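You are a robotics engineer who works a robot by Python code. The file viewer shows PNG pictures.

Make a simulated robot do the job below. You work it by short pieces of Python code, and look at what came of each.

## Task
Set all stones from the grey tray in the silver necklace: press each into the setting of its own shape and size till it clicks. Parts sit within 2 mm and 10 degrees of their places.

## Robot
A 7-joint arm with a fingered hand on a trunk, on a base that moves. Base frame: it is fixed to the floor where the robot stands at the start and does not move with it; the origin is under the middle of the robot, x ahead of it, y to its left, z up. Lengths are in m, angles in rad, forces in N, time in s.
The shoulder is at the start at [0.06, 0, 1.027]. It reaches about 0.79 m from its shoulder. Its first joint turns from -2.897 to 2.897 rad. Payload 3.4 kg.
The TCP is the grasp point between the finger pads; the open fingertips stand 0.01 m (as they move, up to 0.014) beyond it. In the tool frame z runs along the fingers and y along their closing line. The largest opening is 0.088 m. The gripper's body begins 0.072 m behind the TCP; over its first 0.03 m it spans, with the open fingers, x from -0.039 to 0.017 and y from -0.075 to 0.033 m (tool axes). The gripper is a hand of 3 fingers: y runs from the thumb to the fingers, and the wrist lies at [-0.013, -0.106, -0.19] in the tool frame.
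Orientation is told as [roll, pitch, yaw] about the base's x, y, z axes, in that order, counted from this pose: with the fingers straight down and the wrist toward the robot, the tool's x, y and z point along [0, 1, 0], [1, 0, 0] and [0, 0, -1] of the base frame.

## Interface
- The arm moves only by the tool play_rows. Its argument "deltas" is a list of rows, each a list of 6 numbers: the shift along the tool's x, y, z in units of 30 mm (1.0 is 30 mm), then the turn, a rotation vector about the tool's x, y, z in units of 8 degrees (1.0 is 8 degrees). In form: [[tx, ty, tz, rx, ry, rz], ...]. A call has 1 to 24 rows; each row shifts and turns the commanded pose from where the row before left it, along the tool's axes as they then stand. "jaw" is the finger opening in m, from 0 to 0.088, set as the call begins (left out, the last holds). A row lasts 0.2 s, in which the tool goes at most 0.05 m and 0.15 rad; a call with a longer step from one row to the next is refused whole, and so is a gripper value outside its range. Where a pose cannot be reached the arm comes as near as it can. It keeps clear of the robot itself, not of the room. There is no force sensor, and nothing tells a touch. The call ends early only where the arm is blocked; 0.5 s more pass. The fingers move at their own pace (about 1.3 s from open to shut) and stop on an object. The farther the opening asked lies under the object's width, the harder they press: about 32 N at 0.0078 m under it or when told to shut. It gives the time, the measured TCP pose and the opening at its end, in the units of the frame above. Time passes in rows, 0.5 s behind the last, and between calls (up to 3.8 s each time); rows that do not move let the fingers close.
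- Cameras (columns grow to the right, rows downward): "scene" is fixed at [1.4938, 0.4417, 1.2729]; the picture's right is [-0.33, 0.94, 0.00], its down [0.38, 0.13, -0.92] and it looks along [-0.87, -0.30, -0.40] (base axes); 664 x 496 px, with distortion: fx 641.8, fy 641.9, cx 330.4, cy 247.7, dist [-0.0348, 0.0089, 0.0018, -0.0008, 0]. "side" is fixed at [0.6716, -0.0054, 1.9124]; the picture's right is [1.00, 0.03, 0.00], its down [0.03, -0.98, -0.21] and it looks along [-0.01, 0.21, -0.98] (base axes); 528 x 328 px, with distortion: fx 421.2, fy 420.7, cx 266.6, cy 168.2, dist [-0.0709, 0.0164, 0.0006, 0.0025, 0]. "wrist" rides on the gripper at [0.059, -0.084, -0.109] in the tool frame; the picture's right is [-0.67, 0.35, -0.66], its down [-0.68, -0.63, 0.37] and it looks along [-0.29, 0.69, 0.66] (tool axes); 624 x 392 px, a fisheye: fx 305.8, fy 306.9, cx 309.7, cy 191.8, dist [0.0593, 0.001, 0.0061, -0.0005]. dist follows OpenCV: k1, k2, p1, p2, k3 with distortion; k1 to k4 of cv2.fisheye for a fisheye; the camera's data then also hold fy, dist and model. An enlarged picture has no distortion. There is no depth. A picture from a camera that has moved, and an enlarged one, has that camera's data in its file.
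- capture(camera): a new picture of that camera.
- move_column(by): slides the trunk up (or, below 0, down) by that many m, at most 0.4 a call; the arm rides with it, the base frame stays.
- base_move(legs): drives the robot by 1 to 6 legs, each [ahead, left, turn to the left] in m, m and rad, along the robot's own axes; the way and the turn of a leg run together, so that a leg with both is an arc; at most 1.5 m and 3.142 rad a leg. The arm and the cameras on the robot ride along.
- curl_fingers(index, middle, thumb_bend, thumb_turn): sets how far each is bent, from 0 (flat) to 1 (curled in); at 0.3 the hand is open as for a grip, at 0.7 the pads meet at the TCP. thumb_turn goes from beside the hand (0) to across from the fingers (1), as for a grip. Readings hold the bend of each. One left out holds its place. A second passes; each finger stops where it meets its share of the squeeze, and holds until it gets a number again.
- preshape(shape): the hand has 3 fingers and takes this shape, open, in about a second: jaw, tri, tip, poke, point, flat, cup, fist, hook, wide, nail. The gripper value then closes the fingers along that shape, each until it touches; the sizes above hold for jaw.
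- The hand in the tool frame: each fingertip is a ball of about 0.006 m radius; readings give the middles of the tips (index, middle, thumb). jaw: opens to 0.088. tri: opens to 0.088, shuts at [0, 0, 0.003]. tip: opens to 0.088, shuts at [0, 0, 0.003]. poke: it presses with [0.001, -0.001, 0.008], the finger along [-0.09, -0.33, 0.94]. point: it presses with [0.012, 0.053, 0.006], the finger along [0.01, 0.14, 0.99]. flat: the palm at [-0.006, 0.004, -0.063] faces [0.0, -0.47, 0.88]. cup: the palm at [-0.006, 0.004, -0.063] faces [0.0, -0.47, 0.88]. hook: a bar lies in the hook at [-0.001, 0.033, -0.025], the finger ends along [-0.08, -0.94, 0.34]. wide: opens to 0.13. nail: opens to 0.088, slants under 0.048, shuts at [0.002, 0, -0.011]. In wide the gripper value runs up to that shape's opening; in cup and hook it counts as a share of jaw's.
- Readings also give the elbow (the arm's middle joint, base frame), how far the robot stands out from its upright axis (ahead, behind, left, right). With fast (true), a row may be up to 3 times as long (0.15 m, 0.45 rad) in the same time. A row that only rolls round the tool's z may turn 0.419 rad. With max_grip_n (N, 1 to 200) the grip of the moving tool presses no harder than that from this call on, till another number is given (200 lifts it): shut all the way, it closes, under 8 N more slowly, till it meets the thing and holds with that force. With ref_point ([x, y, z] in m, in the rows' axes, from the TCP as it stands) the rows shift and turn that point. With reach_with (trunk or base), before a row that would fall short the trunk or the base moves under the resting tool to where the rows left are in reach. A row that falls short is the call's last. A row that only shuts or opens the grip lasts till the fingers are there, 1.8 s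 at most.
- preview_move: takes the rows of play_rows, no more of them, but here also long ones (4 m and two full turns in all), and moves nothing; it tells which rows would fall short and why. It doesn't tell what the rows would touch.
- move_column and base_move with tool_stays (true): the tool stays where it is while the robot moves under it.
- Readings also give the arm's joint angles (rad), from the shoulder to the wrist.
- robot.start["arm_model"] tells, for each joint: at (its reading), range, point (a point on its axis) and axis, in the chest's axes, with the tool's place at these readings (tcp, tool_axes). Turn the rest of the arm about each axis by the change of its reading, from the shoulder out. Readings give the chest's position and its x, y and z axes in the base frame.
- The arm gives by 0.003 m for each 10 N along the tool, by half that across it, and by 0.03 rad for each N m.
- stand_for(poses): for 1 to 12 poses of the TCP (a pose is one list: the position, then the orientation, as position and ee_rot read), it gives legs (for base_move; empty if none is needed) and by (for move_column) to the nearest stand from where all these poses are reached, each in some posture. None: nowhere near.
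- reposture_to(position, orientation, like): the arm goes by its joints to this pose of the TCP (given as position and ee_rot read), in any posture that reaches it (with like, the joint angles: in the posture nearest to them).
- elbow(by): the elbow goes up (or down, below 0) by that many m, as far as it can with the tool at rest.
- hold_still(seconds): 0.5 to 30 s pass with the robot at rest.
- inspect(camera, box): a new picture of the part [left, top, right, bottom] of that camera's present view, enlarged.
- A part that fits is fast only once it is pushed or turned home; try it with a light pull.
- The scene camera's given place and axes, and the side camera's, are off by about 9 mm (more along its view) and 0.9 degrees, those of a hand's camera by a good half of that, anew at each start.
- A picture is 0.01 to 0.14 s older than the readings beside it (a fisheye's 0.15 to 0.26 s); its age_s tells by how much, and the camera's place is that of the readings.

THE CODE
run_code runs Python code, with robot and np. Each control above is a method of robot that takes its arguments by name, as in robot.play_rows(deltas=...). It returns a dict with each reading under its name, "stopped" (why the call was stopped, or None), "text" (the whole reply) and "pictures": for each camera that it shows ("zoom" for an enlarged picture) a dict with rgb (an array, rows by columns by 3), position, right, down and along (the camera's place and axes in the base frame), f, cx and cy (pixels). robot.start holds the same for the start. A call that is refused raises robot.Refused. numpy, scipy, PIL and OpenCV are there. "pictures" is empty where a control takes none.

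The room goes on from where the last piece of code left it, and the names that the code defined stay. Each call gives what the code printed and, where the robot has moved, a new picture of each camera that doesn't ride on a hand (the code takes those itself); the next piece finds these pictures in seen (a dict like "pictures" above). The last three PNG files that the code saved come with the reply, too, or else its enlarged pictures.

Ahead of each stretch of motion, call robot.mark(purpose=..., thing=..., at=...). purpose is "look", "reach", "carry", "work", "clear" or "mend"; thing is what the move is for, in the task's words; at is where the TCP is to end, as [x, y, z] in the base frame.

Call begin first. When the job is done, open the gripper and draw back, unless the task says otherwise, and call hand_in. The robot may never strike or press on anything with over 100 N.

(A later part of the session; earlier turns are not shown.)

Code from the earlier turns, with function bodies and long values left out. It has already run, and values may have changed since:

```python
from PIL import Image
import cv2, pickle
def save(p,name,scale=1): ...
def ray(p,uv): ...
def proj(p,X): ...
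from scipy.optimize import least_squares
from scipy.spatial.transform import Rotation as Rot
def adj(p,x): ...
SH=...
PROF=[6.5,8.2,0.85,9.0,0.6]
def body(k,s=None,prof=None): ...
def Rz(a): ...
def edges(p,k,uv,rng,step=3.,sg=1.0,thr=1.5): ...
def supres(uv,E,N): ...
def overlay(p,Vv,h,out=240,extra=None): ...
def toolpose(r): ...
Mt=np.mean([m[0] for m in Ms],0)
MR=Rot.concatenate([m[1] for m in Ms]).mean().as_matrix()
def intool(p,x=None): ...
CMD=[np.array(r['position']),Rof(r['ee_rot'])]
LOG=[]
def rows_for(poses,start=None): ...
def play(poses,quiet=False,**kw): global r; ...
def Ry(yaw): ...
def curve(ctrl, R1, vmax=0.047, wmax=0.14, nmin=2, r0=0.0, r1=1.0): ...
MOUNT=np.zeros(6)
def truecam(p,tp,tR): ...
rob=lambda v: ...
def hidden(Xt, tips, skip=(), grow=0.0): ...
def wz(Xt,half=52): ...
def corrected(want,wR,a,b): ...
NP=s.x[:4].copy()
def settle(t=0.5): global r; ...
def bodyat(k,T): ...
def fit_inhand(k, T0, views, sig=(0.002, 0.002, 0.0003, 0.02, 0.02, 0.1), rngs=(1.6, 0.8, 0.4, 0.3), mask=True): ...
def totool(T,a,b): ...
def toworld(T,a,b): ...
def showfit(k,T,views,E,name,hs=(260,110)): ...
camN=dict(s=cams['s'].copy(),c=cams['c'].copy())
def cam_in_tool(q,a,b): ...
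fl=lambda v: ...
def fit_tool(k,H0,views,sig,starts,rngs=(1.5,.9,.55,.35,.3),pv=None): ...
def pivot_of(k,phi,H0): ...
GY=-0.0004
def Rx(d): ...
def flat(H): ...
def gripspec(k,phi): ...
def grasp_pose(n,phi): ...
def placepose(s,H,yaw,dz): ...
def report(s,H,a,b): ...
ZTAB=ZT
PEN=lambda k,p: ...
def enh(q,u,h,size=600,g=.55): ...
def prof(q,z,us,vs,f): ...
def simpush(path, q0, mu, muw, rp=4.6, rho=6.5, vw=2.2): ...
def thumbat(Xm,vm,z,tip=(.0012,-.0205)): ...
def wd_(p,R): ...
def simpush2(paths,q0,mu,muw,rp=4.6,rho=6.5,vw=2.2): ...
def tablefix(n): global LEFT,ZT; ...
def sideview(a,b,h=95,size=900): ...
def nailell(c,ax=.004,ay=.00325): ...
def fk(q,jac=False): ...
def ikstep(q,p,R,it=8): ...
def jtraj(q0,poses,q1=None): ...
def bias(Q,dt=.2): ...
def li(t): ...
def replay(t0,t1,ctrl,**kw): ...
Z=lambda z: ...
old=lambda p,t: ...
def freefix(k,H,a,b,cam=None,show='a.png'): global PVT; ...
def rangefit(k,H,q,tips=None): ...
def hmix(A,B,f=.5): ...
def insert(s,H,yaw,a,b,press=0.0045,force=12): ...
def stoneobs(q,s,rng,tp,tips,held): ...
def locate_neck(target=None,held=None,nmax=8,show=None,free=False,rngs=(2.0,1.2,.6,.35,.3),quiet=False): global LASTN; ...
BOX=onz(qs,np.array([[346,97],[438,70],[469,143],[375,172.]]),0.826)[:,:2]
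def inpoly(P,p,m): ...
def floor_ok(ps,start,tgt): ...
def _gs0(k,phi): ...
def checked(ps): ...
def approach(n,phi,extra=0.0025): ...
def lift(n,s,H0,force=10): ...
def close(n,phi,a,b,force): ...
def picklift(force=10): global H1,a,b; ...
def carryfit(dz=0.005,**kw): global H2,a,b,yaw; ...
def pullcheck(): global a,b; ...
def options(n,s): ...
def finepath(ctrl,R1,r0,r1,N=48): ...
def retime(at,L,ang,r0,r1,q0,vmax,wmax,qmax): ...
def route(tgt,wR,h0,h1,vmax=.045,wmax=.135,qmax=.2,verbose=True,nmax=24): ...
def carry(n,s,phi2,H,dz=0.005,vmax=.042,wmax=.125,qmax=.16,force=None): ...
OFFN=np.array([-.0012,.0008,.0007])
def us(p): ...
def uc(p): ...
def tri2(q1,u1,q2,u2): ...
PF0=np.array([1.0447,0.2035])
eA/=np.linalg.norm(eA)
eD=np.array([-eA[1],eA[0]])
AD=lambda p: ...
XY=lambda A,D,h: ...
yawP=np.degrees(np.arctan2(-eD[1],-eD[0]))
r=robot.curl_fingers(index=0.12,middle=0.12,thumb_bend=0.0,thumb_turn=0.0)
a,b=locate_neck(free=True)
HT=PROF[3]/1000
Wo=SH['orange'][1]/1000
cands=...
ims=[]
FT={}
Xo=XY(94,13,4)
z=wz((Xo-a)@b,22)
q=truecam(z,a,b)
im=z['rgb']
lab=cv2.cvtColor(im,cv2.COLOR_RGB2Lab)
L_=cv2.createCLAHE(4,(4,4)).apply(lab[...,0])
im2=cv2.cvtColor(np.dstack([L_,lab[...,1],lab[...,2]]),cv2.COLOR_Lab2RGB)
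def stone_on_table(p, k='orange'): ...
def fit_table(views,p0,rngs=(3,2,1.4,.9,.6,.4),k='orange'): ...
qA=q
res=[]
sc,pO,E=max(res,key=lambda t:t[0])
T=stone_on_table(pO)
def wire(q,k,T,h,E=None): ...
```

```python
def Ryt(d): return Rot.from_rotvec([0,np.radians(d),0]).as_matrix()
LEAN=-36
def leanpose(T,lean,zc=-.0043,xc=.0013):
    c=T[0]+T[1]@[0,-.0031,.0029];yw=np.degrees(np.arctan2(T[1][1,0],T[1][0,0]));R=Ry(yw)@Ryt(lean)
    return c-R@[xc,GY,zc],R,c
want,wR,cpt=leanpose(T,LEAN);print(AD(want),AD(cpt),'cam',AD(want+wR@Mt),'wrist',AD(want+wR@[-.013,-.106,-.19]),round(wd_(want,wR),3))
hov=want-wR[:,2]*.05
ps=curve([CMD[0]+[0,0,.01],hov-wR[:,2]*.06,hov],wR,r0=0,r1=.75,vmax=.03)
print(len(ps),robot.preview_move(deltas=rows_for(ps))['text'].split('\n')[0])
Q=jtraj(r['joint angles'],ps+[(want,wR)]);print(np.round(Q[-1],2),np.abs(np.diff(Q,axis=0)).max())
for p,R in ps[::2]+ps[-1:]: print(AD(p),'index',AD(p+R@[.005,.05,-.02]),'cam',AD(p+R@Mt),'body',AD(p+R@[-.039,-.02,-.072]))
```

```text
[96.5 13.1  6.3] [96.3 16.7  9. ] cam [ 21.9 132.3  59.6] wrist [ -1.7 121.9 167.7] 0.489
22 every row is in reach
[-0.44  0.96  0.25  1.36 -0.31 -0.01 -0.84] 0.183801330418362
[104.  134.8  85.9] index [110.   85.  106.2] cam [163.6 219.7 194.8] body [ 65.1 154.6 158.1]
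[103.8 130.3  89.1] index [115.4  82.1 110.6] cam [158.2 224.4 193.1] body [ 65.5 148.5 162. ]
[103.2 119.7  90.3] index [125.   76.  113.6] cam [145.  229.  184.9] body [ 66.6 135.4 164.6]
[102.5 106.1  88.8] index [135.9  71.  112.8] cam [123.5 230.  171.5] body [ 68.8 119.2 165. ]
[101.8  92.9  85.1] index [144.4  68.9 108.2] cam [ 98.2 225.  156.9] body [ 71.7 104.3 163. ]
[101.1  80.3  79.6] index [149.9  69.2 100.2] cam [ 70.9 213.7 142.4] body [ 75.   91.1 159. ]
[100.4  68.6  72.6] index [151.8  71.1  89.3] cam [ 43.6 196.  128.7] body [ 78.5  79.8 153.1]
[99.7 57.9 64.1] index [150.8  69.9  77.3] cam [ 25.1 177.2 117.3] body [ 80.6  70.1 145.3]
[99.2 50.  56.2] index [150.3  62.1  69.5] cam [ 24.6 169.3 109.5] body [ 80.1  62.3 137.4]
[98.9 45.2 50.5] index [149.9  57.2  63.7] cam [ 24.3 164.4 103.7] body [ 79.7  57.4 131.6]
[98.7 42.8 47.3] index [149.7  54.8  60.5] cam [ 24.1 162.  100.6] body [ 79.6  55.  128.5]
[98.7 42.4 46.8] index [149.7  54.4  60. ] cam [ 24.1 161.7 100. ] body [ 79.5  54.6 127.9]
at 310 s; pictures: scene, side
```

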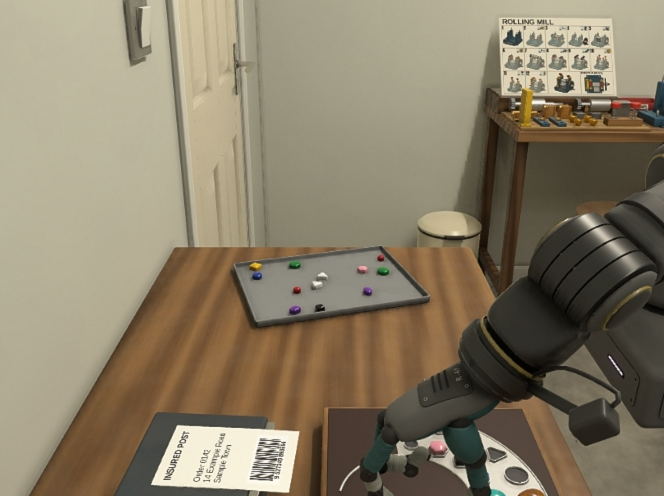

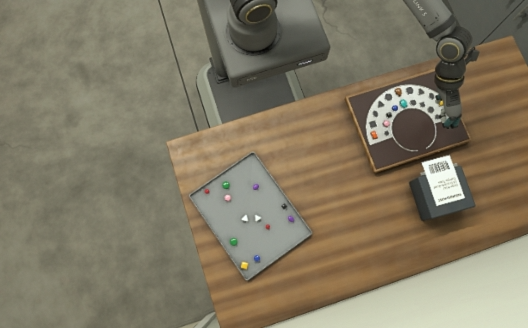

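```python
r=robot.preshape(shape='nail');print(r['fingertips'],r['shape'])
off=np.array([-.0010,.0010,.0005])
ps=curve([CMD[0]+[0,0,.01],hov-off-wR[:,2]*.06,hov-off],wR,r0=0,r1=.8,vmax=.03,wmax=.145);checked(ps)
robot.mark(purpose='mend',thing='orange bar that fell between box and printer',at=fl(want))
play(ps,jaw=0.024,max_grip_n=12);settle();print(r['fingertips'],r['joint angles'])
pw=robot.capture(camera='wrist')['pictures']['wrist']['rgb'];Image.fromarray(pw).resize((1248,784)).save('b.png')
zc=robot.inspect(camera='scene',box=[280,346,480,496])['pictures']['zoom'];Image.fromarray(zc['rgb']).resize((1000,750)).save('a.png')
```

```text
[[-0.0003, 0.0493, 0.0024], [-0.0065, -0.0031, -0.0397], [0.0003, -0.05, 0.0005]] nail
t 316.0 pos [1.128  0.2715 0.8457] err mm [-0.4  0.5 -1.7] rot mrad [6. 4. 1.] gap 0.0232 tips [0.0017, 0.0174, -0.0104] [0.0022, -0.0185, -0.0113]  {"joints allow a turn about the tool's z of": [2.443, -1.047]}
[[0.0017, 0.0174, -0.0104], [-0.0065, -0.0031, -0.0397], [0.0022, -0.0185, -0.0113]] [-0.494, 0.799, 0.211, 1.499, -0.304, 0.0, -0.768]
at 316 s; pictures: scene, side, b.png, a.png
```

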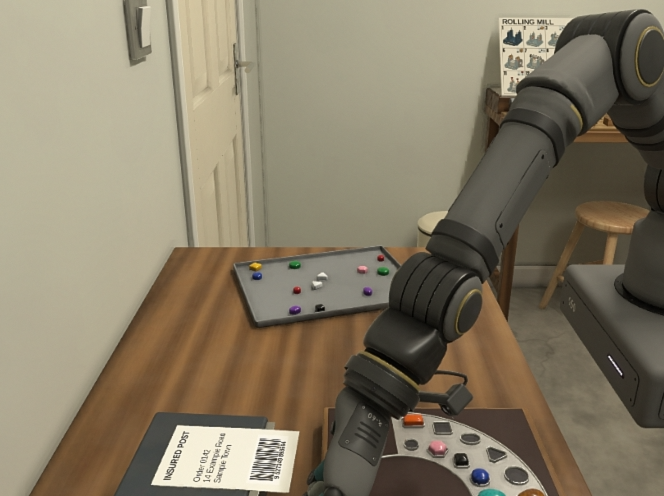

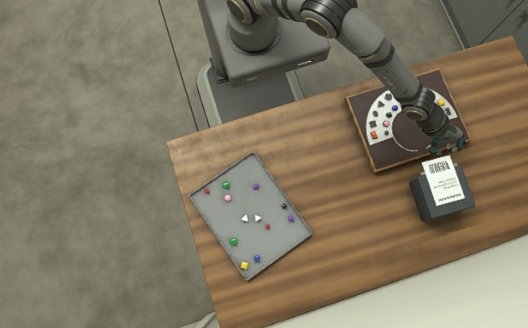

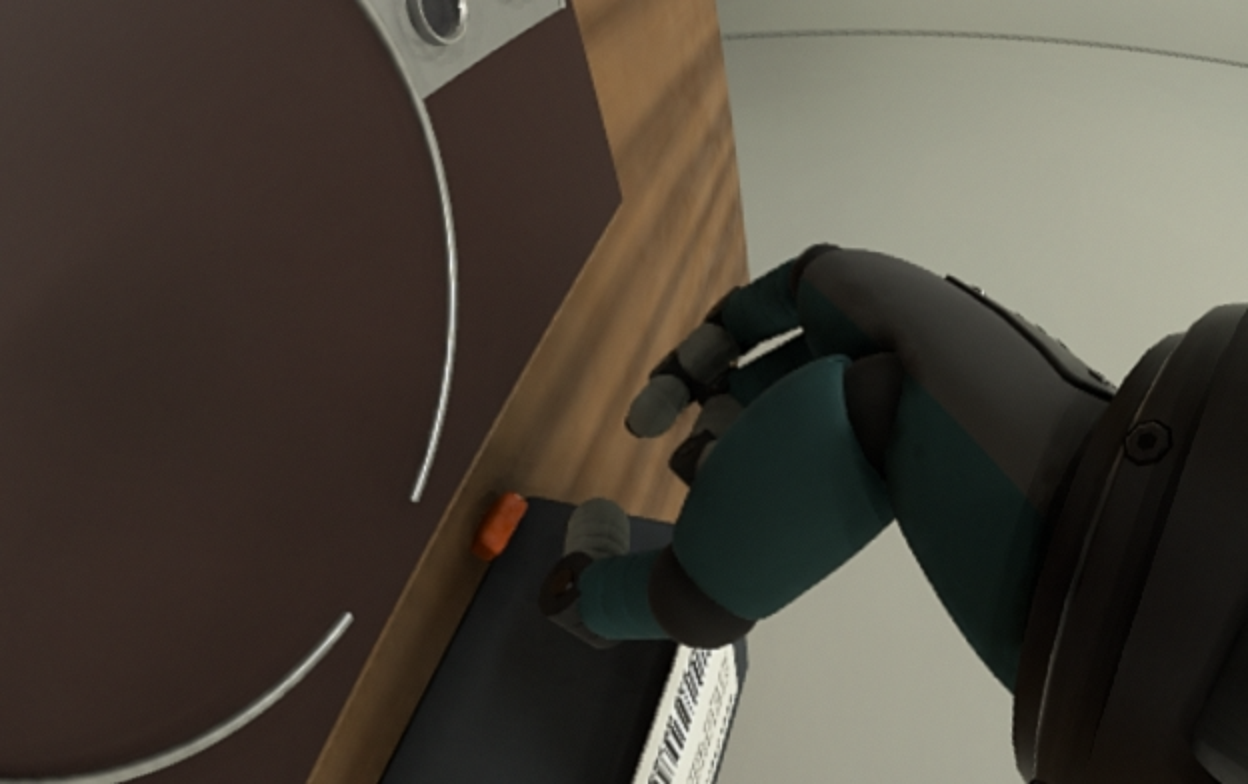

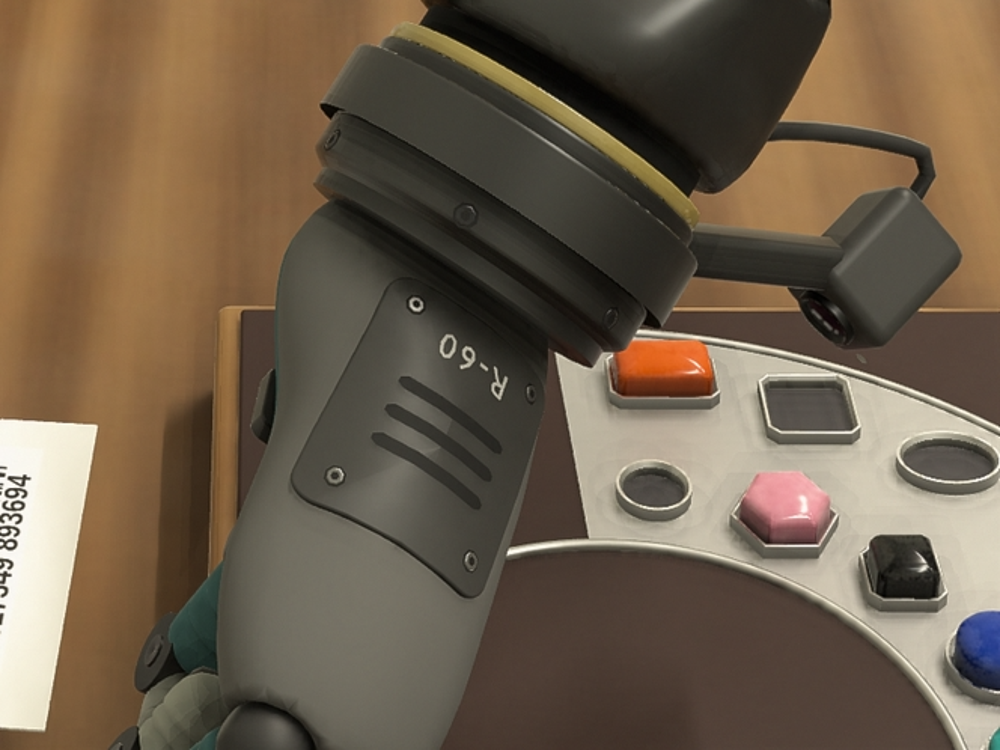

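```python
a,b=toolpose(r);a=.5*(a+[-.001,0,.0003])+.5*(CMD[0]+off)
qcz=cam_in_tool(adj(zc,camN['c']),a,b);sx=zc['rgb'].shape[1]/1000
for pt,yy in(((220,620),.015),((235,520),0),((268,430),-.02),((280,270),-.045),((253,410),-.04),((136,670),.04),((172,620),.035),((316,165),-.06)):
    d=ray(qcz,np.array([pt],float)*sx)[0];X=qcz['position']+d*(yy-qcz['position'][1])/d[1];print(pt,np.round(X*1000,1),'at final',AD(want+wR@X))
zB=wz((bodyat('orange',T).mean(0)-a)@b,45)
def fit2(p0,rngs=(2.5,1.8,1.2,.8,.5,.4)):
    x=np.r_[p0,0,0,0];sg=np.array([3,3,10,8,3,.7,.7,.7]);x0=x.copy();k='orange'
    V=lambda x:[qA,truecam(zB,a+x[5:]/1000,b)]
    for rng in rngs:
        E=[]
        for q in V(x):
            Vv=bodyat(k,stone_on_table(x));ppm=q['f']/((Vv.mean(0)-q['position'])@q['along'])/1000
            e,nn=edges(q,k,proj(q,Vv),max(2,rng*ppm),step=3,sg=1.3,thr=1.);E.append((e,nn,ppm))
        x=least_squares(lambda x:np.concatenate([rob(supres(proj(q,bodyat(k,stone_on_table(x))),e,nn)/ppm/(rng/3))*.35 for q,(e,nn,ppm) in zip(V(x),E)]+[(x-x0)/sg]),x).x
    return x,E,V(x)
x,E,Vw=fit2(pO);print(np.round(x,2))
T=stone_on_table(x);a2=a+x[5:]/1000
save(np.hstack([wire(Vw[0],'orange',T,115,E[:1]),wire(Vw[1],'orange',T,170,E[1:])]),'a.png')
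```

```text
(220, 620) [-22.9  15.  -71.3] at final [113.2  35.3  77.4]
(235, 520) [-26.4   0.  -76.3] at final [98.2 36.4 83.5]
(268, 430) [-25.3 -20.  -78.6] at final [78.5 40.2 84.8]
(280, 270) [-33.8 -45.  -87.8] at final [53.4 40.6 97.2]
(253, 410) [-22.3 -40.  -65.2] at final [58.1 36.3 72.2]
(136, 670) [-36.7  40.  -76.6] at final [137.5  25.4  89.9]
(172, 620) [-36.1  35.  -83.3] at final [132.9  30.2  95. ]
(316, 165) [-36.8 -60.  -98.8] at final [ 38.8  45.8 107.9]
[ 96.26  15.12  -3.84 131.78  -1.75   1.11   0.4    0.62]
at 316 s; pictures: a.png
```

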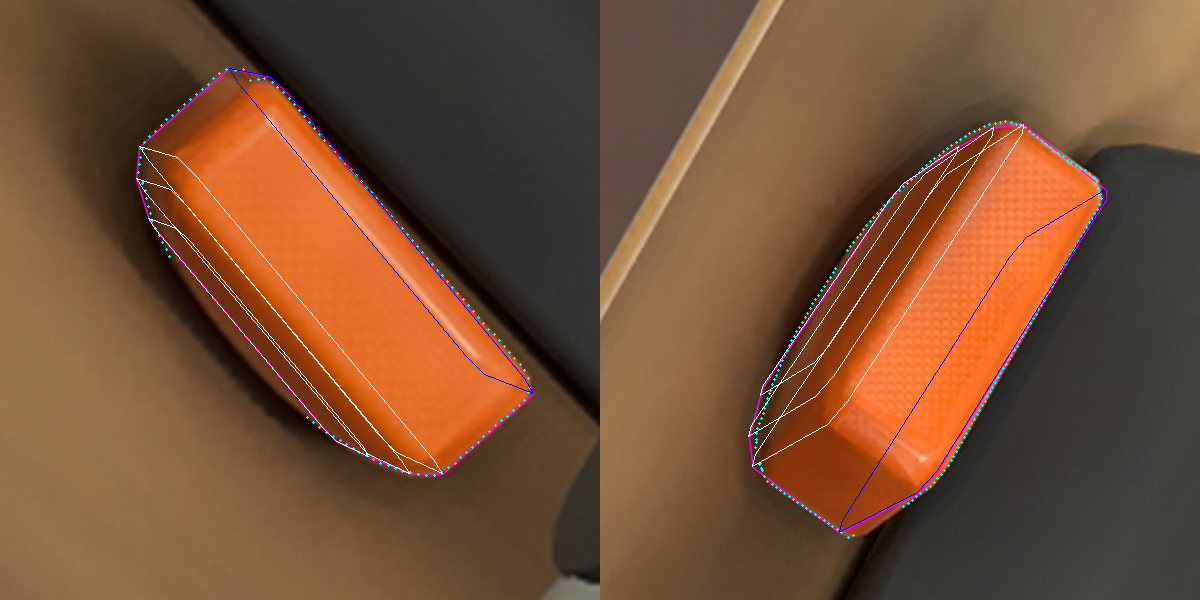

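```python
LEAN=-39;want,wR,cpt=leanpose(T,LEAN);print(AD(want))
tp_,tR_=corrected(want,wR,a2,b)
ps=[(tp_-wR[:,2]*d,tR_) for d in(.046,.034,.021,.011,.007)];checked(ps)
play(ps);settle()
a,b=toolpose(r);a=.3*(a+[-.001,0,.0003]+x[5:]/1000)+.7*(CMD[0]+a2-LOG[-2][0])
zB=wz((bodyat('orange',T).mean(0)-a)@b,52)
Hl=totool(T,a,b);Hn,(sc,xx,E,rs)=fit_tool('orange',Hl,[intool(zB,MOUNT)],(.0008,.0008,.0008,.01,.02,.01),(0,));print(np.round(xx[:3]*1000,2),np.degrees(xx[3:]),rs,round(sc))
cp=Hn[0]+Hn[1]@[0,-.0031,.0029];print('contact point in tool',np.round(cp*1000,2),'axes',np.round(Hn[1],2).tolist())
save(wire(intool(zB,MOUNT),'orange',Hn,260,E),'a.png')
zc=robot.inspect(camera='scene',box=[280,346,480,496])['pictures']['zoom'];Image.fromarray(zc['rgb']).resize((800,600)).save('b.png')
```

```text
[96.4 12.9  6.6]
t 317.8 pos [1.1326 0.2469 0.8116] err mm [ 0.4  0.8 -1.2] rot mrad [5. 1. 2.] gap 0.0232 tips [0.0017, 0.0174, -0.0104] [0.0022, -0.0185, -0.0113]  {"joints allow a turn about the tool's z of": [2.269, -1.047]}
[-0.26 -0.33  0.31] [ 0.1292  0.0383 -0.0027] [(81, 0.07)] 45
contact point in tool [ 0.89 -0.77  2.81] axes [[-0.02, -0.05, 1.0], [1.0, 0.02, 0.02], [-0.02, 1.0, 0.05]]
at 318 s; pictures: scene, side, a.png, b.png
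```

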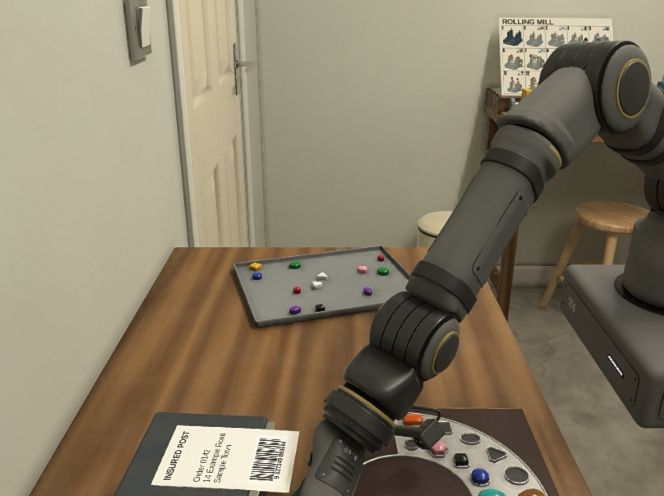

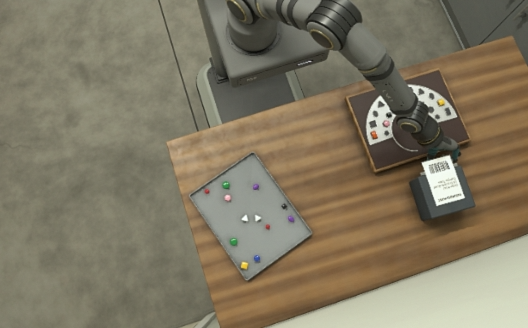

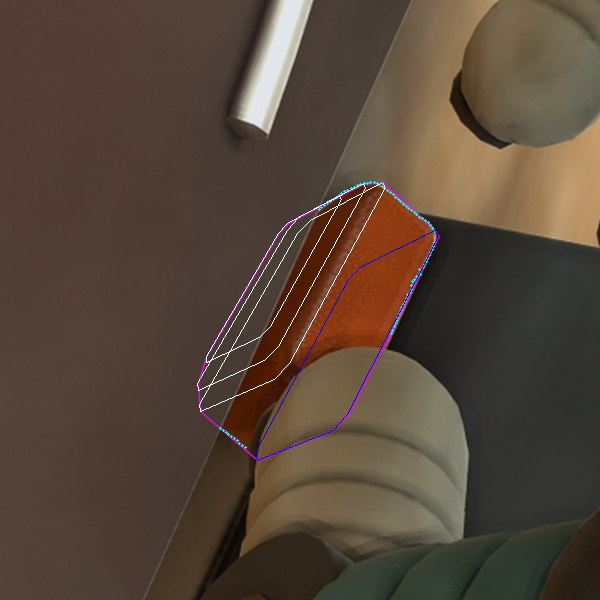

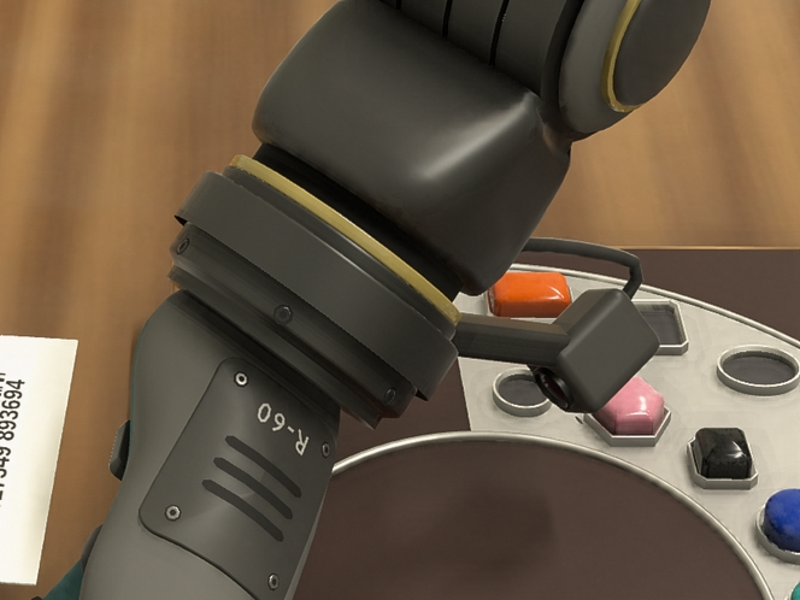

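```python
d=cp-np.array([.0013,GY,-.0043]);dw=b@d
play([(CMD[0]+dw*f,CMD[1]) for f in(.5,.9,1)]);settle()
Hl=(Hn[0]-d,Hn[1])
def leanfit(Hl,sig=(.0005,.0005,.0005,.01,.02,.01),starts=(0,),name='a.png',pv=None):
    zB=intool(wz(Hl[0]+Hl[1]@[0,0,.003],52),MOUNT);Hn,(sc,xx,E,rs)=fit_tool('orange',Hl,[zB],sig,starts,pv=pv)
    print('shift',np.round(xx[:3]*1000,2),np.round(np.degrees(xx[3:]),1),rs,round(sc),'contact in tool',np.round((Hn[0]+Hn[1]@[0,-.0031,.0029])*1000,2));im=wire(zB,'orange',Hn,260,E)
    if name: save(im,name)
    return Hn,im
Hn,im0=leanfit(Hl);cp=Hn[0]+Hn[1]@[0,-.0031,.0029]
if np.abs(cp-[.0013,GY,-.0043]).max()<.0009:
    play([(CMD[0],CMD[1])],jaw=0.0,max_grip_n=5);settle();print(r['finger_gap'],r['fingertips'])
    Hn,im1=leanfit(Hn,(.001,.001,.001,.03,.15,.03));save(np.hstack([im0,im1]),'a.png')
```

```text
t 319.1 pos [1.1342 0.2433 0.8071] err mm [ 1.3  2.  -0.4] rot mrad [5. 1. 2.] gap 0.0232 tips [0.0017, 0.0174, -0.0104] [0.0022, -0.0185, -0.0113]  {"joints allow a turn about the tool's z of": [2.269, -1.047]}
shift [ 0.2  -0.19  0.27] [ 0. -0. -0.] [(73, 0.1)] 33 contact in tool [ 1.5  -0.59 -4.03]
t 321.4 pos [1.1342 0.2432 0.8072] err mm [ 1.3  1.9 -0.3] rot mrad [5. 1. 2.] gap 0.0001 tips [0.0028, 0.0027, -0.0092] [0.0015, -0.0057, -0.0107]  {"joints allow a turn about the tool's z of": [2.269, -1.047]}
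0.0001 [[0.0041, 0.0019, -0.0114], [-0.0072, -0.0028, -0.0441], [0.0015, -0.0058, -0.0122]]
shift [ 0.   -0.34  0.23] [-0.   1.3  0.1] [(2, 0.02)] 2 contact in tool [ 1.43 -0.93 -3.77]
at 322 s; pictures: scene, side, a.png
```

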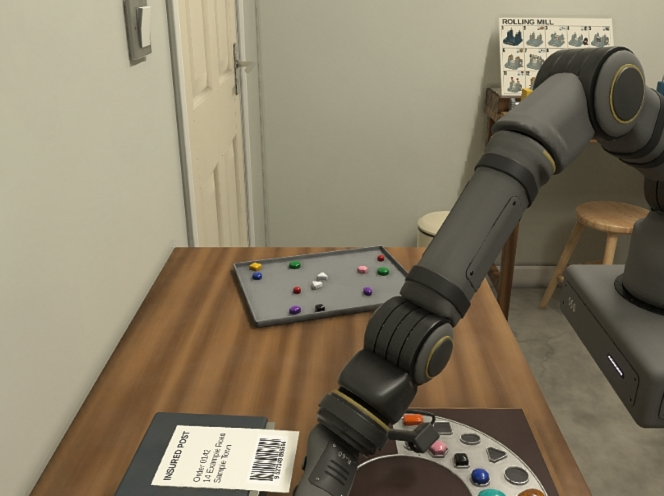

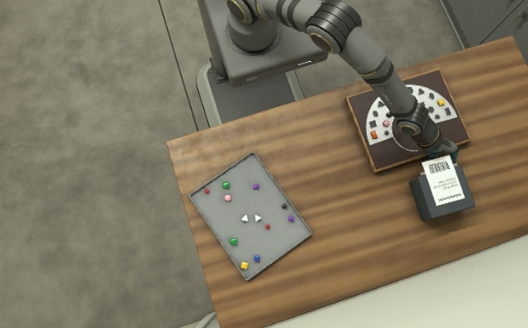

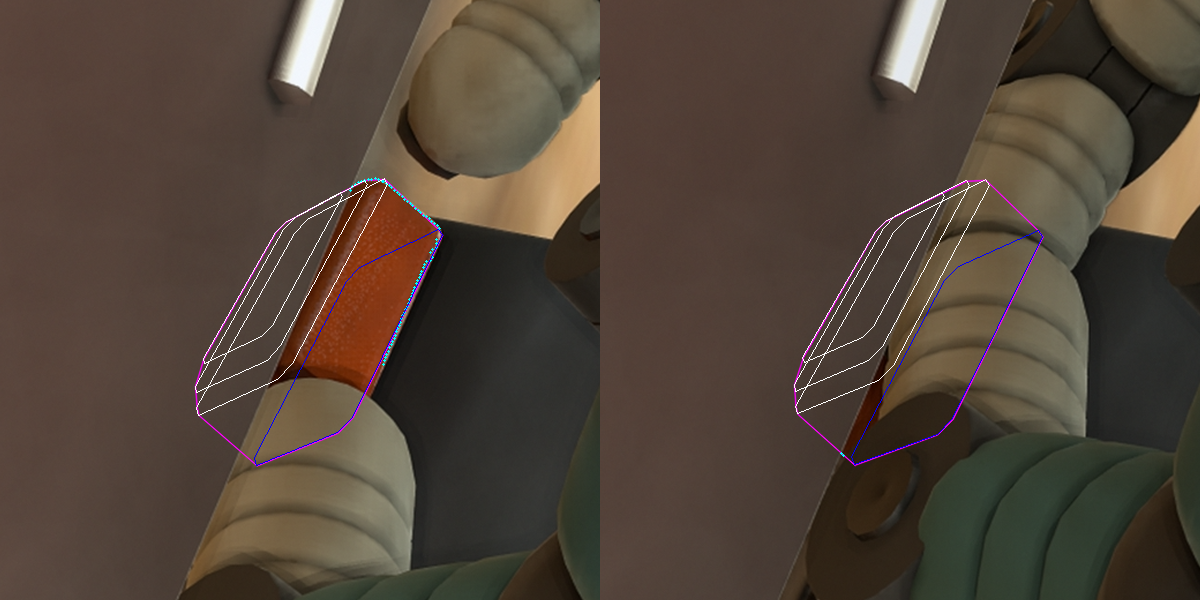

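```python
zt=CMD[1][:,2].copy();p0=CMD[0].copy()
play([(p0-zt*d,CMD[1]) for d in(.004,.014,.026,.032)],jaw=0.024,max_grip_n=12);settle()
OFV=a2-LOG[-5][0] if False else np.array([0.0001,0.0014,0.0011])
a,b=toolpose(r);print(np.round((a-CMD[0])*1000,2));a=.3*(a+[0,.0004,.0009])+.7*(CMD[0]+OFV)
zB=wz((XY(96,10,4)-a)@b,50);qB=truecam(zB,a,b)
res=[]
for th in(0,90,132,160,180,200,228,270):
    for D_ in(7,11):
        p,sc,E=fit_table([qB],[96,D_,-3,th,0]);res.append((sc,p,E))
    print(th,[(np.round(t[1],1).tolist(),round(t[0])) for t in res[-2:]])
sc,pO,E=max(res,key=lambda t:t[0]);T=stone_on_table(pO)
save(np.hstack([wire(qB,'orange',T,200,E),enh(qB,proj(qB,bodyat('orange',T).mean(0))[0],200,600,.6)]),'a.png')
```

```text
t 323.2 pos [1.129  0.2617 0.8298] err mm [ 0.5  0.6 -2.4] rot mrad [ 5. -1.  4.] gap 0.0239 tips [0.0024, 0.0174, -0.0101] [0.0007, -0.0177, -0.0126]  {"joints allow a turn about the tool's z of": [2.269, -1.222]}
[ 0.54  0.06 -2.25]
0 [([98.0, 8.5, -10.2, -19.5, -2.2], 54), ([97.0, 11.4, -29.6, 17.7, -0.2], 20)]
90 [([97.2, 9.3, -2.3, 120.5, -1.5], 46), ([96.5, 13.5, -7.7, 102.3, 0.2], 53)]
132 [([97.2, 10.3, -3.7, 135.6, 1.4], 112), ([96.8, 10.8, -1.4, 134.0, -2.6], 121)]
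160 [([97.8, 9.1, -15.8, 161.8, -3.0], 49), ([98.6, 8.6, -21.3, 162.3, -1.6], 54)]
180 [([97.8, 9.1, -15.8, 162.2, -3.3], 53), ([96.1, 13.0, -25.6, 192.1, -1.1], 21)]
200 [([97.6, 9.1, -14.3, 162.8, -3.7], 53), ([96.0, 13.1, -25.6, 193.2, -1.4], 22)]
228 [([97.0, 9.0, 9.6, 246.2, 0.9], 39), ([97.2, 8.2, -0.2, 250.6, 0.2], 23)]
270 [([97.8, 7.0, -1.2, 276.8, -1.1], 30), ([94.0, 13.4, -17.5, 268.5, -0.6], 26)]
at 324 s; pictures: scene, side, a.png
```

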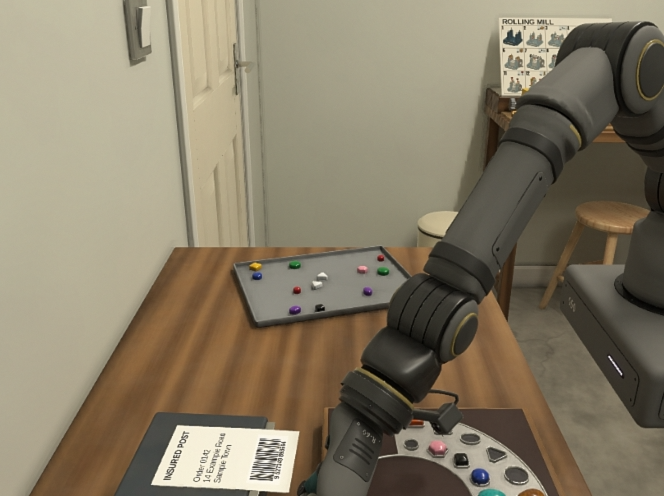

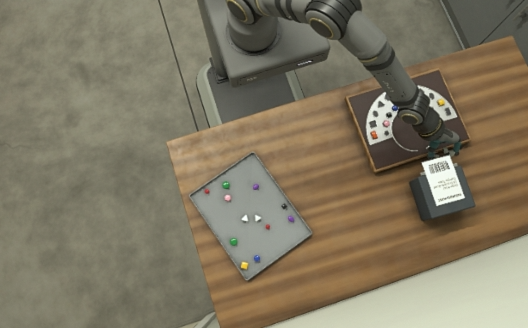

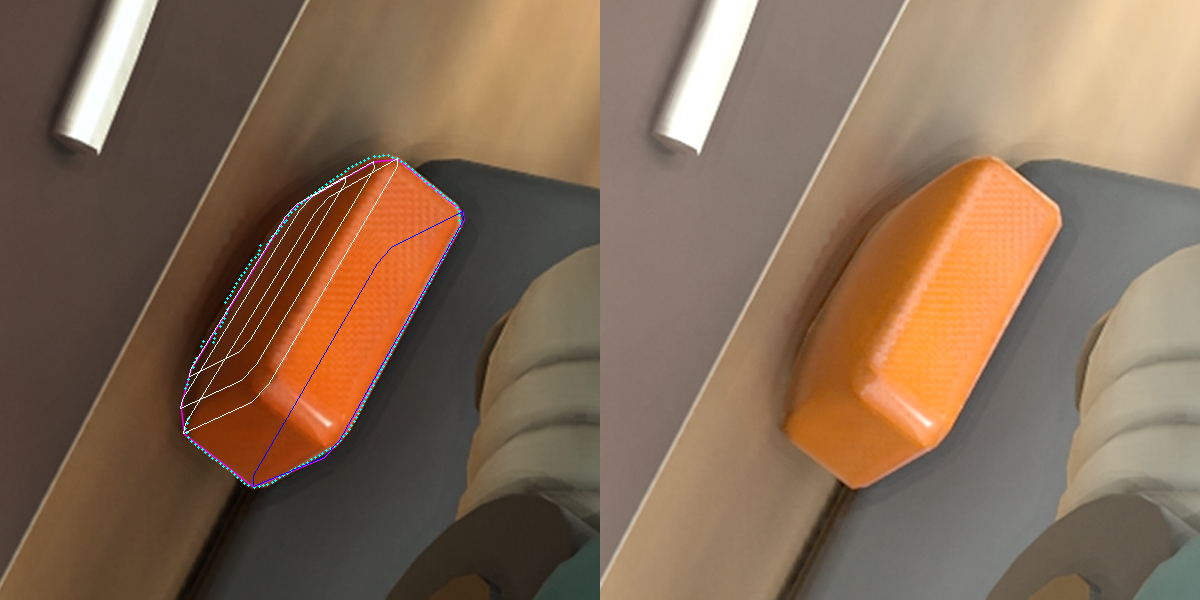

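```python
qt=intool(zB,MOUNT);Hl=totool(T,a,b)
def fit_nodome(Hl,q,sig,rngs=(1.2,.8,.5,.35,.3)):
    x=np.zeros(6);pv=Hl[0]+Hl[1]@[0,0,.003];sig=np.array(sig)
    Tt_=lambda x:(pv+x[:3]+Rot.from_rotvec(x[3:]).as_matrix()@(Hl[0]-pv),Rot.from_rotvec(x[3:]).as_matrix()@Hl[1])
    for rng in rngs:
        Vv=bodyat('orange',Tt_(x));uv=proj(q,Vv);ppm=q['f']/((Vv.mean(0)-q['position'])@q['along'])/1000
        e,nn=edges(q,'orange',uv,rng*ppm,step=3,sg=1.3,thr=1.);ok=((uv@nn.T).argmax(0)<len(Vv)//2)&((uv[:len(Vv)//2]@nn.T).max(0)-(uv[len(Vv)//2:]@nn.T).max(0)>.25*ppm)
        ok&=~hidden(q['position']+ray(q,e)*np.linalg.norm(Vv.mean(0)-q['position']),r['fingertips'],skip=(0,1,2,4,5,6),grow=-.0014);e,nn=e[ok],nn[ok]
        sol=least_squares(lambda x:np.concatenate([rob(supres(proj(q,bodyat('orange',Tt_(x))),e,nn)/ppm/(rng/3))*.35,x/sig]),x,x_scale=[1e-3]*3+[.05]*3);x=sol.x
    print('shift',np.round(x[:3]*1000,2),np.round(np.degrees(x[3:]),1),'sd',np.round(np.sqrt(np.diag(np.linalg.inv(sol.jac.T@sol.jac)))[:3]*1000,2),len(e),np.median(np.abs(supres(proj(q,bodyat('orange',Tt_(x))),e,nn)/ppm)).round(3))
    return Tt_(x),[(e,nn,ppm)]
Hf,E=fit_nodome(Hl,qt,(.003,.003,.003,.02,.05,.03))
for H_ in(Hl,Hf): print(np.round((H_[0]+H_[1]@[0,-.0031,.0029])*1000,2))
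zc=robot.inspect(camera='scene',box=[400,380,480,440])['pictures']['zoom'];qcz=cam_in_tool(adj(zc,camN['c']),a,b)
im=zc['rgb'].copy();c=Mt+MOUNT[:3]
import itertools
def cube(hw,hh,z0,z1): return np.array([c+MR@[sx*hw,sy*hh,z] for sx in(-1,1) for sy in(-1,1) for z in(z0,z1)])
Cb=cube(.011,.011,-.004,-.028);uv=proj(qcz,Cb)
for i,j in itertools.combinations(range(8),2):
    if bin(i^j).count('1')==1: cv2.line(im,tuple(uv[i].astype(int)),tuple(uv[j].astype(int)),(255,0,255),1)
cv2.circle(im,tuple(proj(qcz,c)[0].astype(int)),3,(0,255,0),-1)
save(np.hstack([wire(qt,'orange',Hf,200,E),cv2.resize(im,(800,600))]),'a.png')
for ln in(-39,-41,-43):
    w_,R_w,_=leanpose(T,ln,-.0053,.0019);e=R_w.T@(XY(60,33.5,74.5)-w_);print(ln,AD(w_),'label edge in tool',np.round(e*1000,1),'housing low',min([AD(w_+R_w@p).tolist() for p in Cb],key=lambda t:t[2]))
```

```text
shift [ 0.33 -0.52 -0.81] [ 0.2 -0.1 -0.5] sd [0.41 0.68 1.14] 116 0.028
[-1.57  0.85 30.11]
[-1.24  0.34 29.31]
-39 [97.   7.6  6.2] label edge in tool [-23.6 -37.7 -68.8] housing low [14.3, 135.1, 45.7]
-41 [97.   7.5  6.4] label edge in tool [-25.8 -37.7 -67.9] housing low [14.4, 136.3, 41.4]
-43 [97.   7.4  6.5] label edge in tool [-28.  -37.7 -66.9] housing low [14.4, 137.3, 37.2]
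at 324 s; pictures: a.png
```

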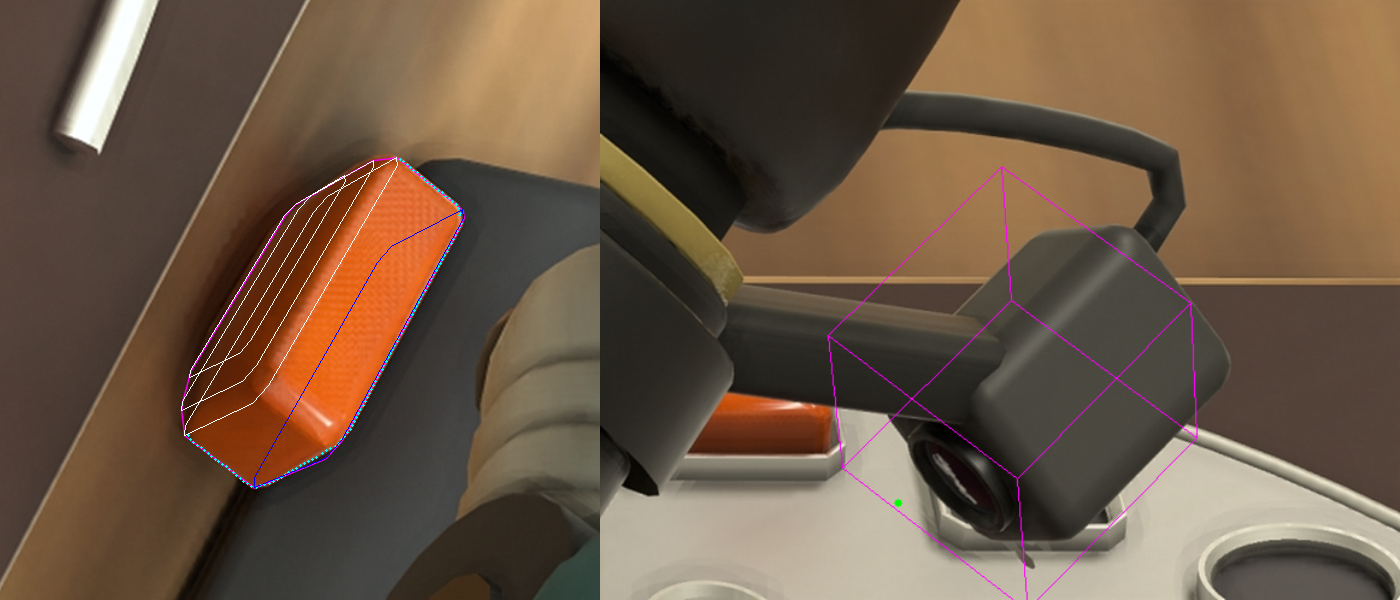

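```python
Hm=hmix(Hl,Hf,.4);Tm=toworld(Hm,a,b)
LEAN=-45;want,wR,cpt=leanpose(Tm,LEAN,-.0063-.0005,.0027);print(AD(want),'label edge in tool',np.round(wR.T@(XY(60,33.5,74.5)-want)*1000,1),min([AD(want+wR@p).tolist() for p in Cb],key=lambda t:t[2]))
tp_,tR_=corrected(want,wR,a,b)
ps=[(tp_-wR[:,2]*d,tR_) for d in(.033,.024,.014,.006,.0015,0)];checked(ps)
print('vs first try',np.round(tR_.T@(tp_-p0)*1000,1))
play(ps);settle()
z0_=wz(np.array([.002,0,-.003]),60)
play([(CMD[0],CMD[1])],jaw=0.0,max_grip_n=5);settle();print(r['finger_gap'],r['fingertips'])
z1_=wz(np.array([.002,0,-.003]),60);save(np.hstack([z0_['rgb'],z1_['rgb']]),'a.png')
```

```text
[96.8  6.   6.4] label edge in tool [-29.3 -37.4 -67. ] [14.0, 136.8, 32.5]
vs first try [-4.2  1.1  4.8]
t 325.2 pos [1.1369 0.2368 0.8063] err mm [ 1.3  1.3 -0.8] rot mrad [ 3.  8. -2.] gap 0.0239 tips [0.0024, 0.0174, -0.0101] [0.0006, -0.0181, -0.0115]  {"joints allow a turn about the tool's z of": [2.269, -1.047]}
t 327.1 pos [1.1365 0.2368 0.8067] err mm [ 0.9  1.3 -0.4] rot mrad [ 3.  8. -2.] gap 0.0149 tips [0.0033, 0.012, -0.0096] [0.0018, -0.0164, -0.011]  {"joints allow a turn about the tool's z of": [2.269, -1.047]}
0.0148 [[0.0012, 0.0129, -0.011], [-0.0064, -0.0022, -0.0486], [0.0018, -0.0154, -0.012]]
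at 328 s; pictures: scene, side, a.png
```

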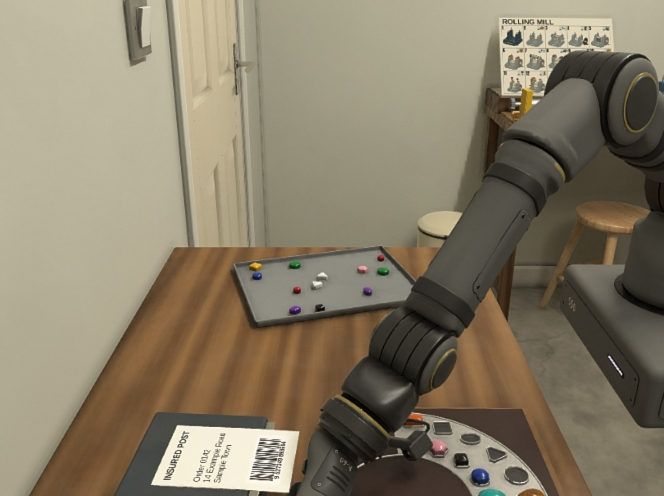

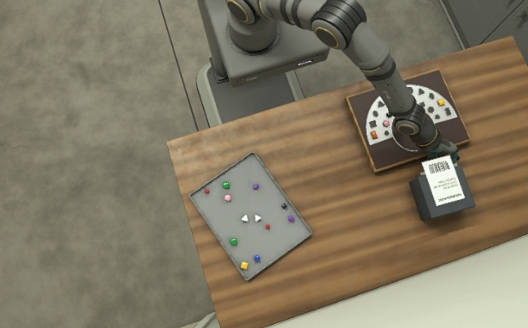

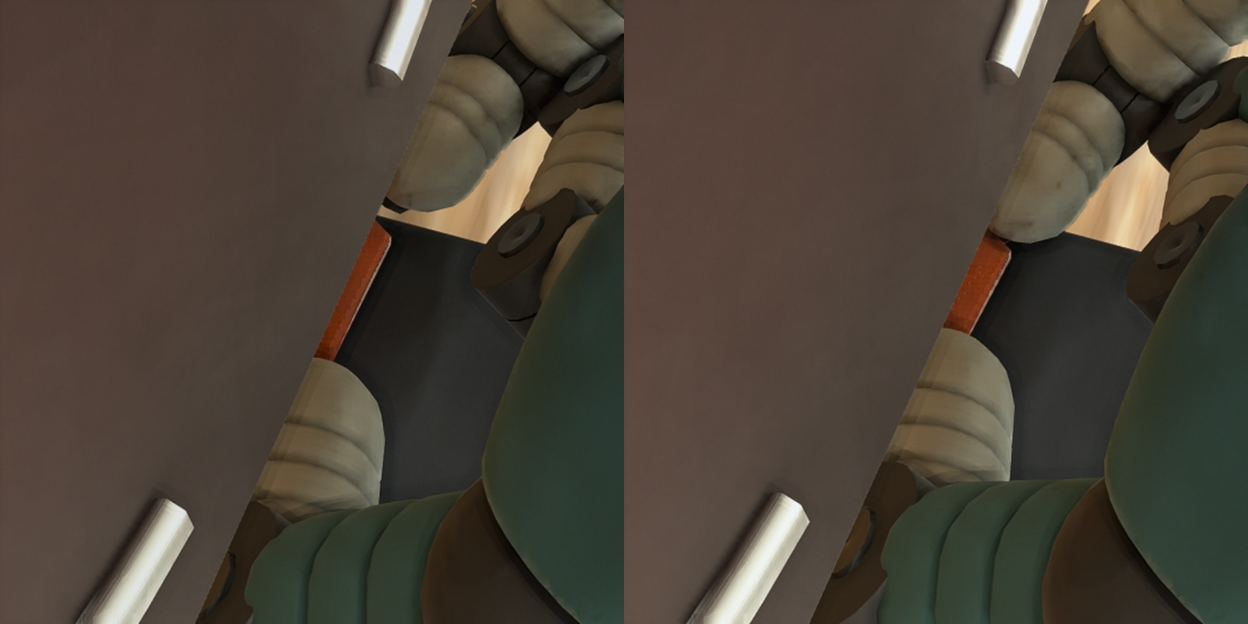

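```python
zt=CMD[1][:,2].copy();p0=CMD[0].copy()
robot.mark(purpose='mend',thing='orange bar, to be turned face up',at=fl(p0-zt*.016))
play([(p0-zt*d+[0,0,u],CMD[1]) for d,u in((.001,.001),(.006,.0015),(.013,.001),(.016,.001))]);settle();print(r['finger_gap'],r['fingertips'])
Hg=totool(Tm,want,wR);c_=Hg[0]+Hg[1]@[0,-.0031,.0029];Hg=(Hg[0]+np.array([.0013,-.001,-.0045])-c_,Hg[1])
PVT=np.array([.0013,-.001,-.0045])
Hn,im=leanfit(Hg,(.001,.001,.001,.05,.4,.05),starts=(0,10,-10,20,-20),pv=PVT)
```

```text
t 328.8 pos [1.1328 0.2473 0.8181] err mm [ 0.1  0.8 -1.3] rot mrad [ 6.  7. -1.] gap 0.0148 tips [0.0012, 0.0129, -0.011] [0.0018, -0.0154, -0.012]  {"joints allow a turn about the tool's z of": [2.269, -1.222]}
0.0148 [[0.0012, 0.0129, -0.011], [-0.0064, -0.0022, -0.0486], [0.0018, -0.0154, -0.012]]
shift [1.27 0.26 0.68] [ 1.2 -4.3  3.2] [(152, 0.04)] 105 contact in tool [ 2.57 -0.74 -3.82]
at 329 s; pictures: scene, side, a.png
```

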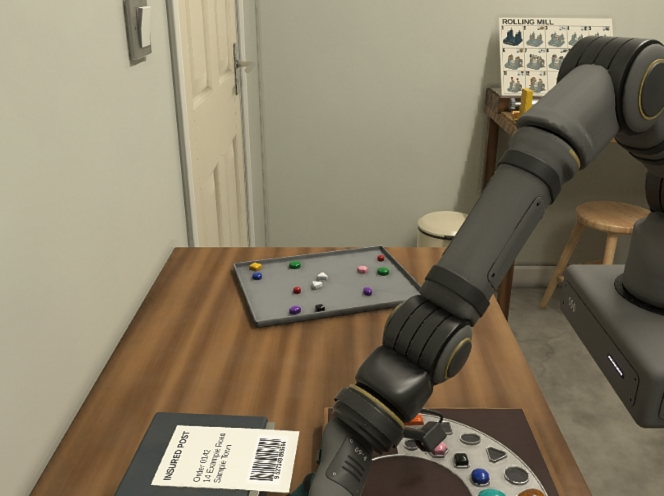

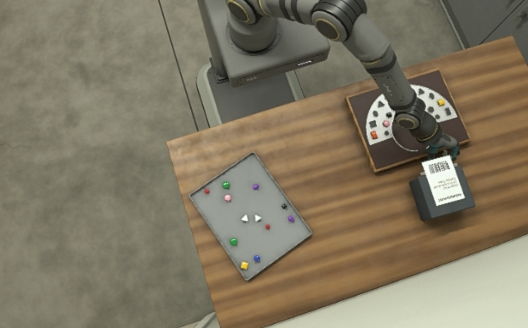

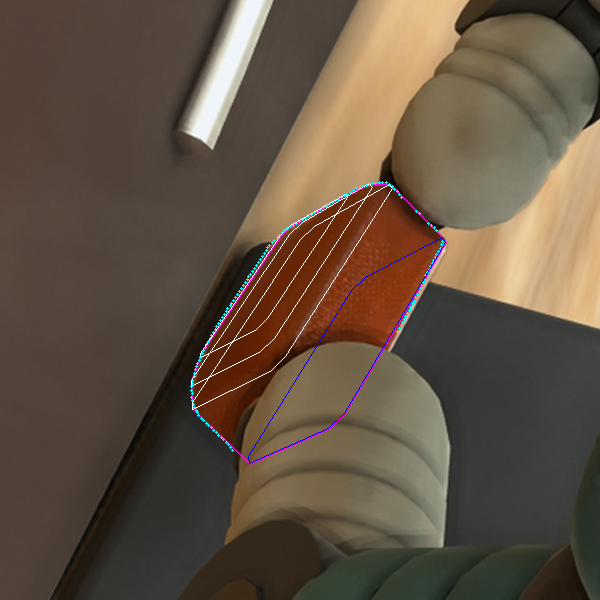

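```python
zs_=adj(robot.inspect(camera='side',box=[360,155,400,180])['pictures']['zoom'],camN['s']);zc_=adj(robot.inspect(camera='scene',box=[305,392,355,430])['pictures']['zoom'],camN['c'])
save(np.hstack([cv2.resize(zs_['rgb'],(805,500)),cv2.resize(zc_['rgb'],(667,500))]),'a.png')
def sph(c,rad,n=60):
    i=np.arange(n)+.5;ph=np.arccos(1-2*i/n);th=np.pi*(1+5**.5)*i;return np.array(c)+rad*np.c_[np.cos(th)*np.sin(ph),np.sin(th)*np.sin(ph),np.cos(ph)]
def caps(a_,b_,rad,m=5): return np.vstack([sph(np.array(a_)*(1-f)+np.array(b_)*f,rad) for f in np.linspace(0,1,m)])
HAND=np.vstack([caps([.002,.016,-.0105],[.003,.030,-.016],.0065),caps([.003,.030,-.016],[.006,.042,-.032],.008),caps([.006,.042,-.032],[.012,.028,-.07],.010),
 caps([.002,-.017,-.0115],[.002,-.035,-.017],.0075),caps([.002,-.035,-.017],[.001,-.036,-.045],.010),caps([0,-.03,-.055],[-.005,-.035,-.08],.018),
 caps([-.008,-.003,-.045],[-.009,0,-.029],.007),caps([-.009,0,-.029],[-.010,.022,-.028],.008),caps([-.010,.022,-.028],[-.012,.028,-.07],.010),
 np.array([[x_,y_,z_] for x_ in(-.039,-.01,.017) for y_ in np.linspace(-.075,.033,8) for z_ in(-.075,-.09,-.102)]),caps([-.013,-.06,-.125],[-.013,-.106,-.19],.045),Cb])
def clear(p,R):
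    W=HAND@R.T+p;A_=(W[:,:2]-PF0)@eA;D_=(W[:,:2]-PF0)@eD;h=W[:,2]-ZTAB
    def bx(lo,hi): X_=np.c_[A_,D_,h];return np.linalg.norm(np.maximum(0,np.maximum(np.array(lo)-X_,X_-np.array(hi))),axis=1).min()*1000
    inb=np.array([inpoly(BOX,w,.002) for w in W]);rr=np.linalg.norm(W[:,:2]-NP[:2],axis=1)
    top=np.where(rr<.042,.826,.8362);return round(min(bx([0,-.11,0],[.117,.009,.0755]),bx([.019,0,.073],[.097,.034,.0755])),1),round(((W[:,2]-top)[inb].min() if inb.any() else 1)*1000,1)
ZV=0.8255
Rend=Ry(-25)@Ryt(50);Hn_=Hn;V=bodyat('orange',Hn_)@Rend.T;cN=np.array([1.050,0.362]);pend=np.r_[cN-V.mean(0)[:2],ZV+.0006-V[:,2].min()]-OFFN
print('theta at release',np.degrees(np.arccos((Rend@Hn_[1])[2,2])),pend)
ps=curve([CMD[0]-zt*.04,pend+[.03,-.04,.03],pend+[0,0,.022],pend],Rend,vmax=.022,wmax=.148,r0=.14,r1=.97)
print(len(ps),robot.preview_move(deltas=rows_for(ps[:24]))['text'].split('\n')[0]);Q=jtraj(r['joint angles'],ps);print(np.round(Q[-1],2),np.abs(np.diff(Q,axis=0)).max())
for p,R in ps: print(AD(p),clear(p,R))
```

```text
theta at release 43.60861780482007 [1.0506 0.3587 0.8297]
20 every row is in reach
[ 0.43  1.3   1.07  1.63  0.05  0.45 -0.5 ] 0.18708781059776633
[96.6 17.5 19.4] (np.float64(10.2), np.float64(-0.5))
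[96.4 20.3 21.9] (np.float64(11.8), np.float64(0.7))
[95.9 25.  25.6] (np.float64(12.2), np.float64(-0.5))
[94.6 31.6 30. ] (np.float64(12.3), np.float64(-2.9))
[92.3 40.2 34.8] (np.float64(12.0), np.float64(-0.7))
[89.3 49.7 39. ] (np.float64(14.0), np.float64(4.1))
[85.8 59.3 42.4] (np.float64(15.9), np.float64(7.8))
[82.1 69.  45.1] (np.float64(19.7), np.float64(10.9))
[78.1 78.8 47.2] (np.float64(24.8), np.float64(13.1))
[74.  88.7 48.6] (np.float64(29.8), np.float64(14.7))
[69.8 98.6 49.3] (np.float64(35.0), np.float64(15.9))
[ 65.6 108.5  49.2] (np.float64(38.9), np.float64(20.7))
[ 61.4 118.4  48.3] (np.float64(31.7), np.float64(19.2))
[ 57.4 127.7  46.4] (np.float64(24.1), np.float64(17.6))
[ 54.3 135.4  43.6] (np.float64(21.8), np.float64(15.6))
[ 51.9 141.2  40. ] (np.float64(17.5), np.float64(9.7))
[ 50.4 145.   36. ] (np.float64(16.3), np.float64(3.0))
[ 49.7 146.7  32.2] (np.float64(19.3), np.float64(-0.7))
[ 49.6 147.2  29.7] (np.float64(20.5), np.float64(-3.3))
[ 49.5 147.2  28.6] (np.float64(21.0), np.float64(-4.3))
at 329 s; pictures: scene, side, a.png
```

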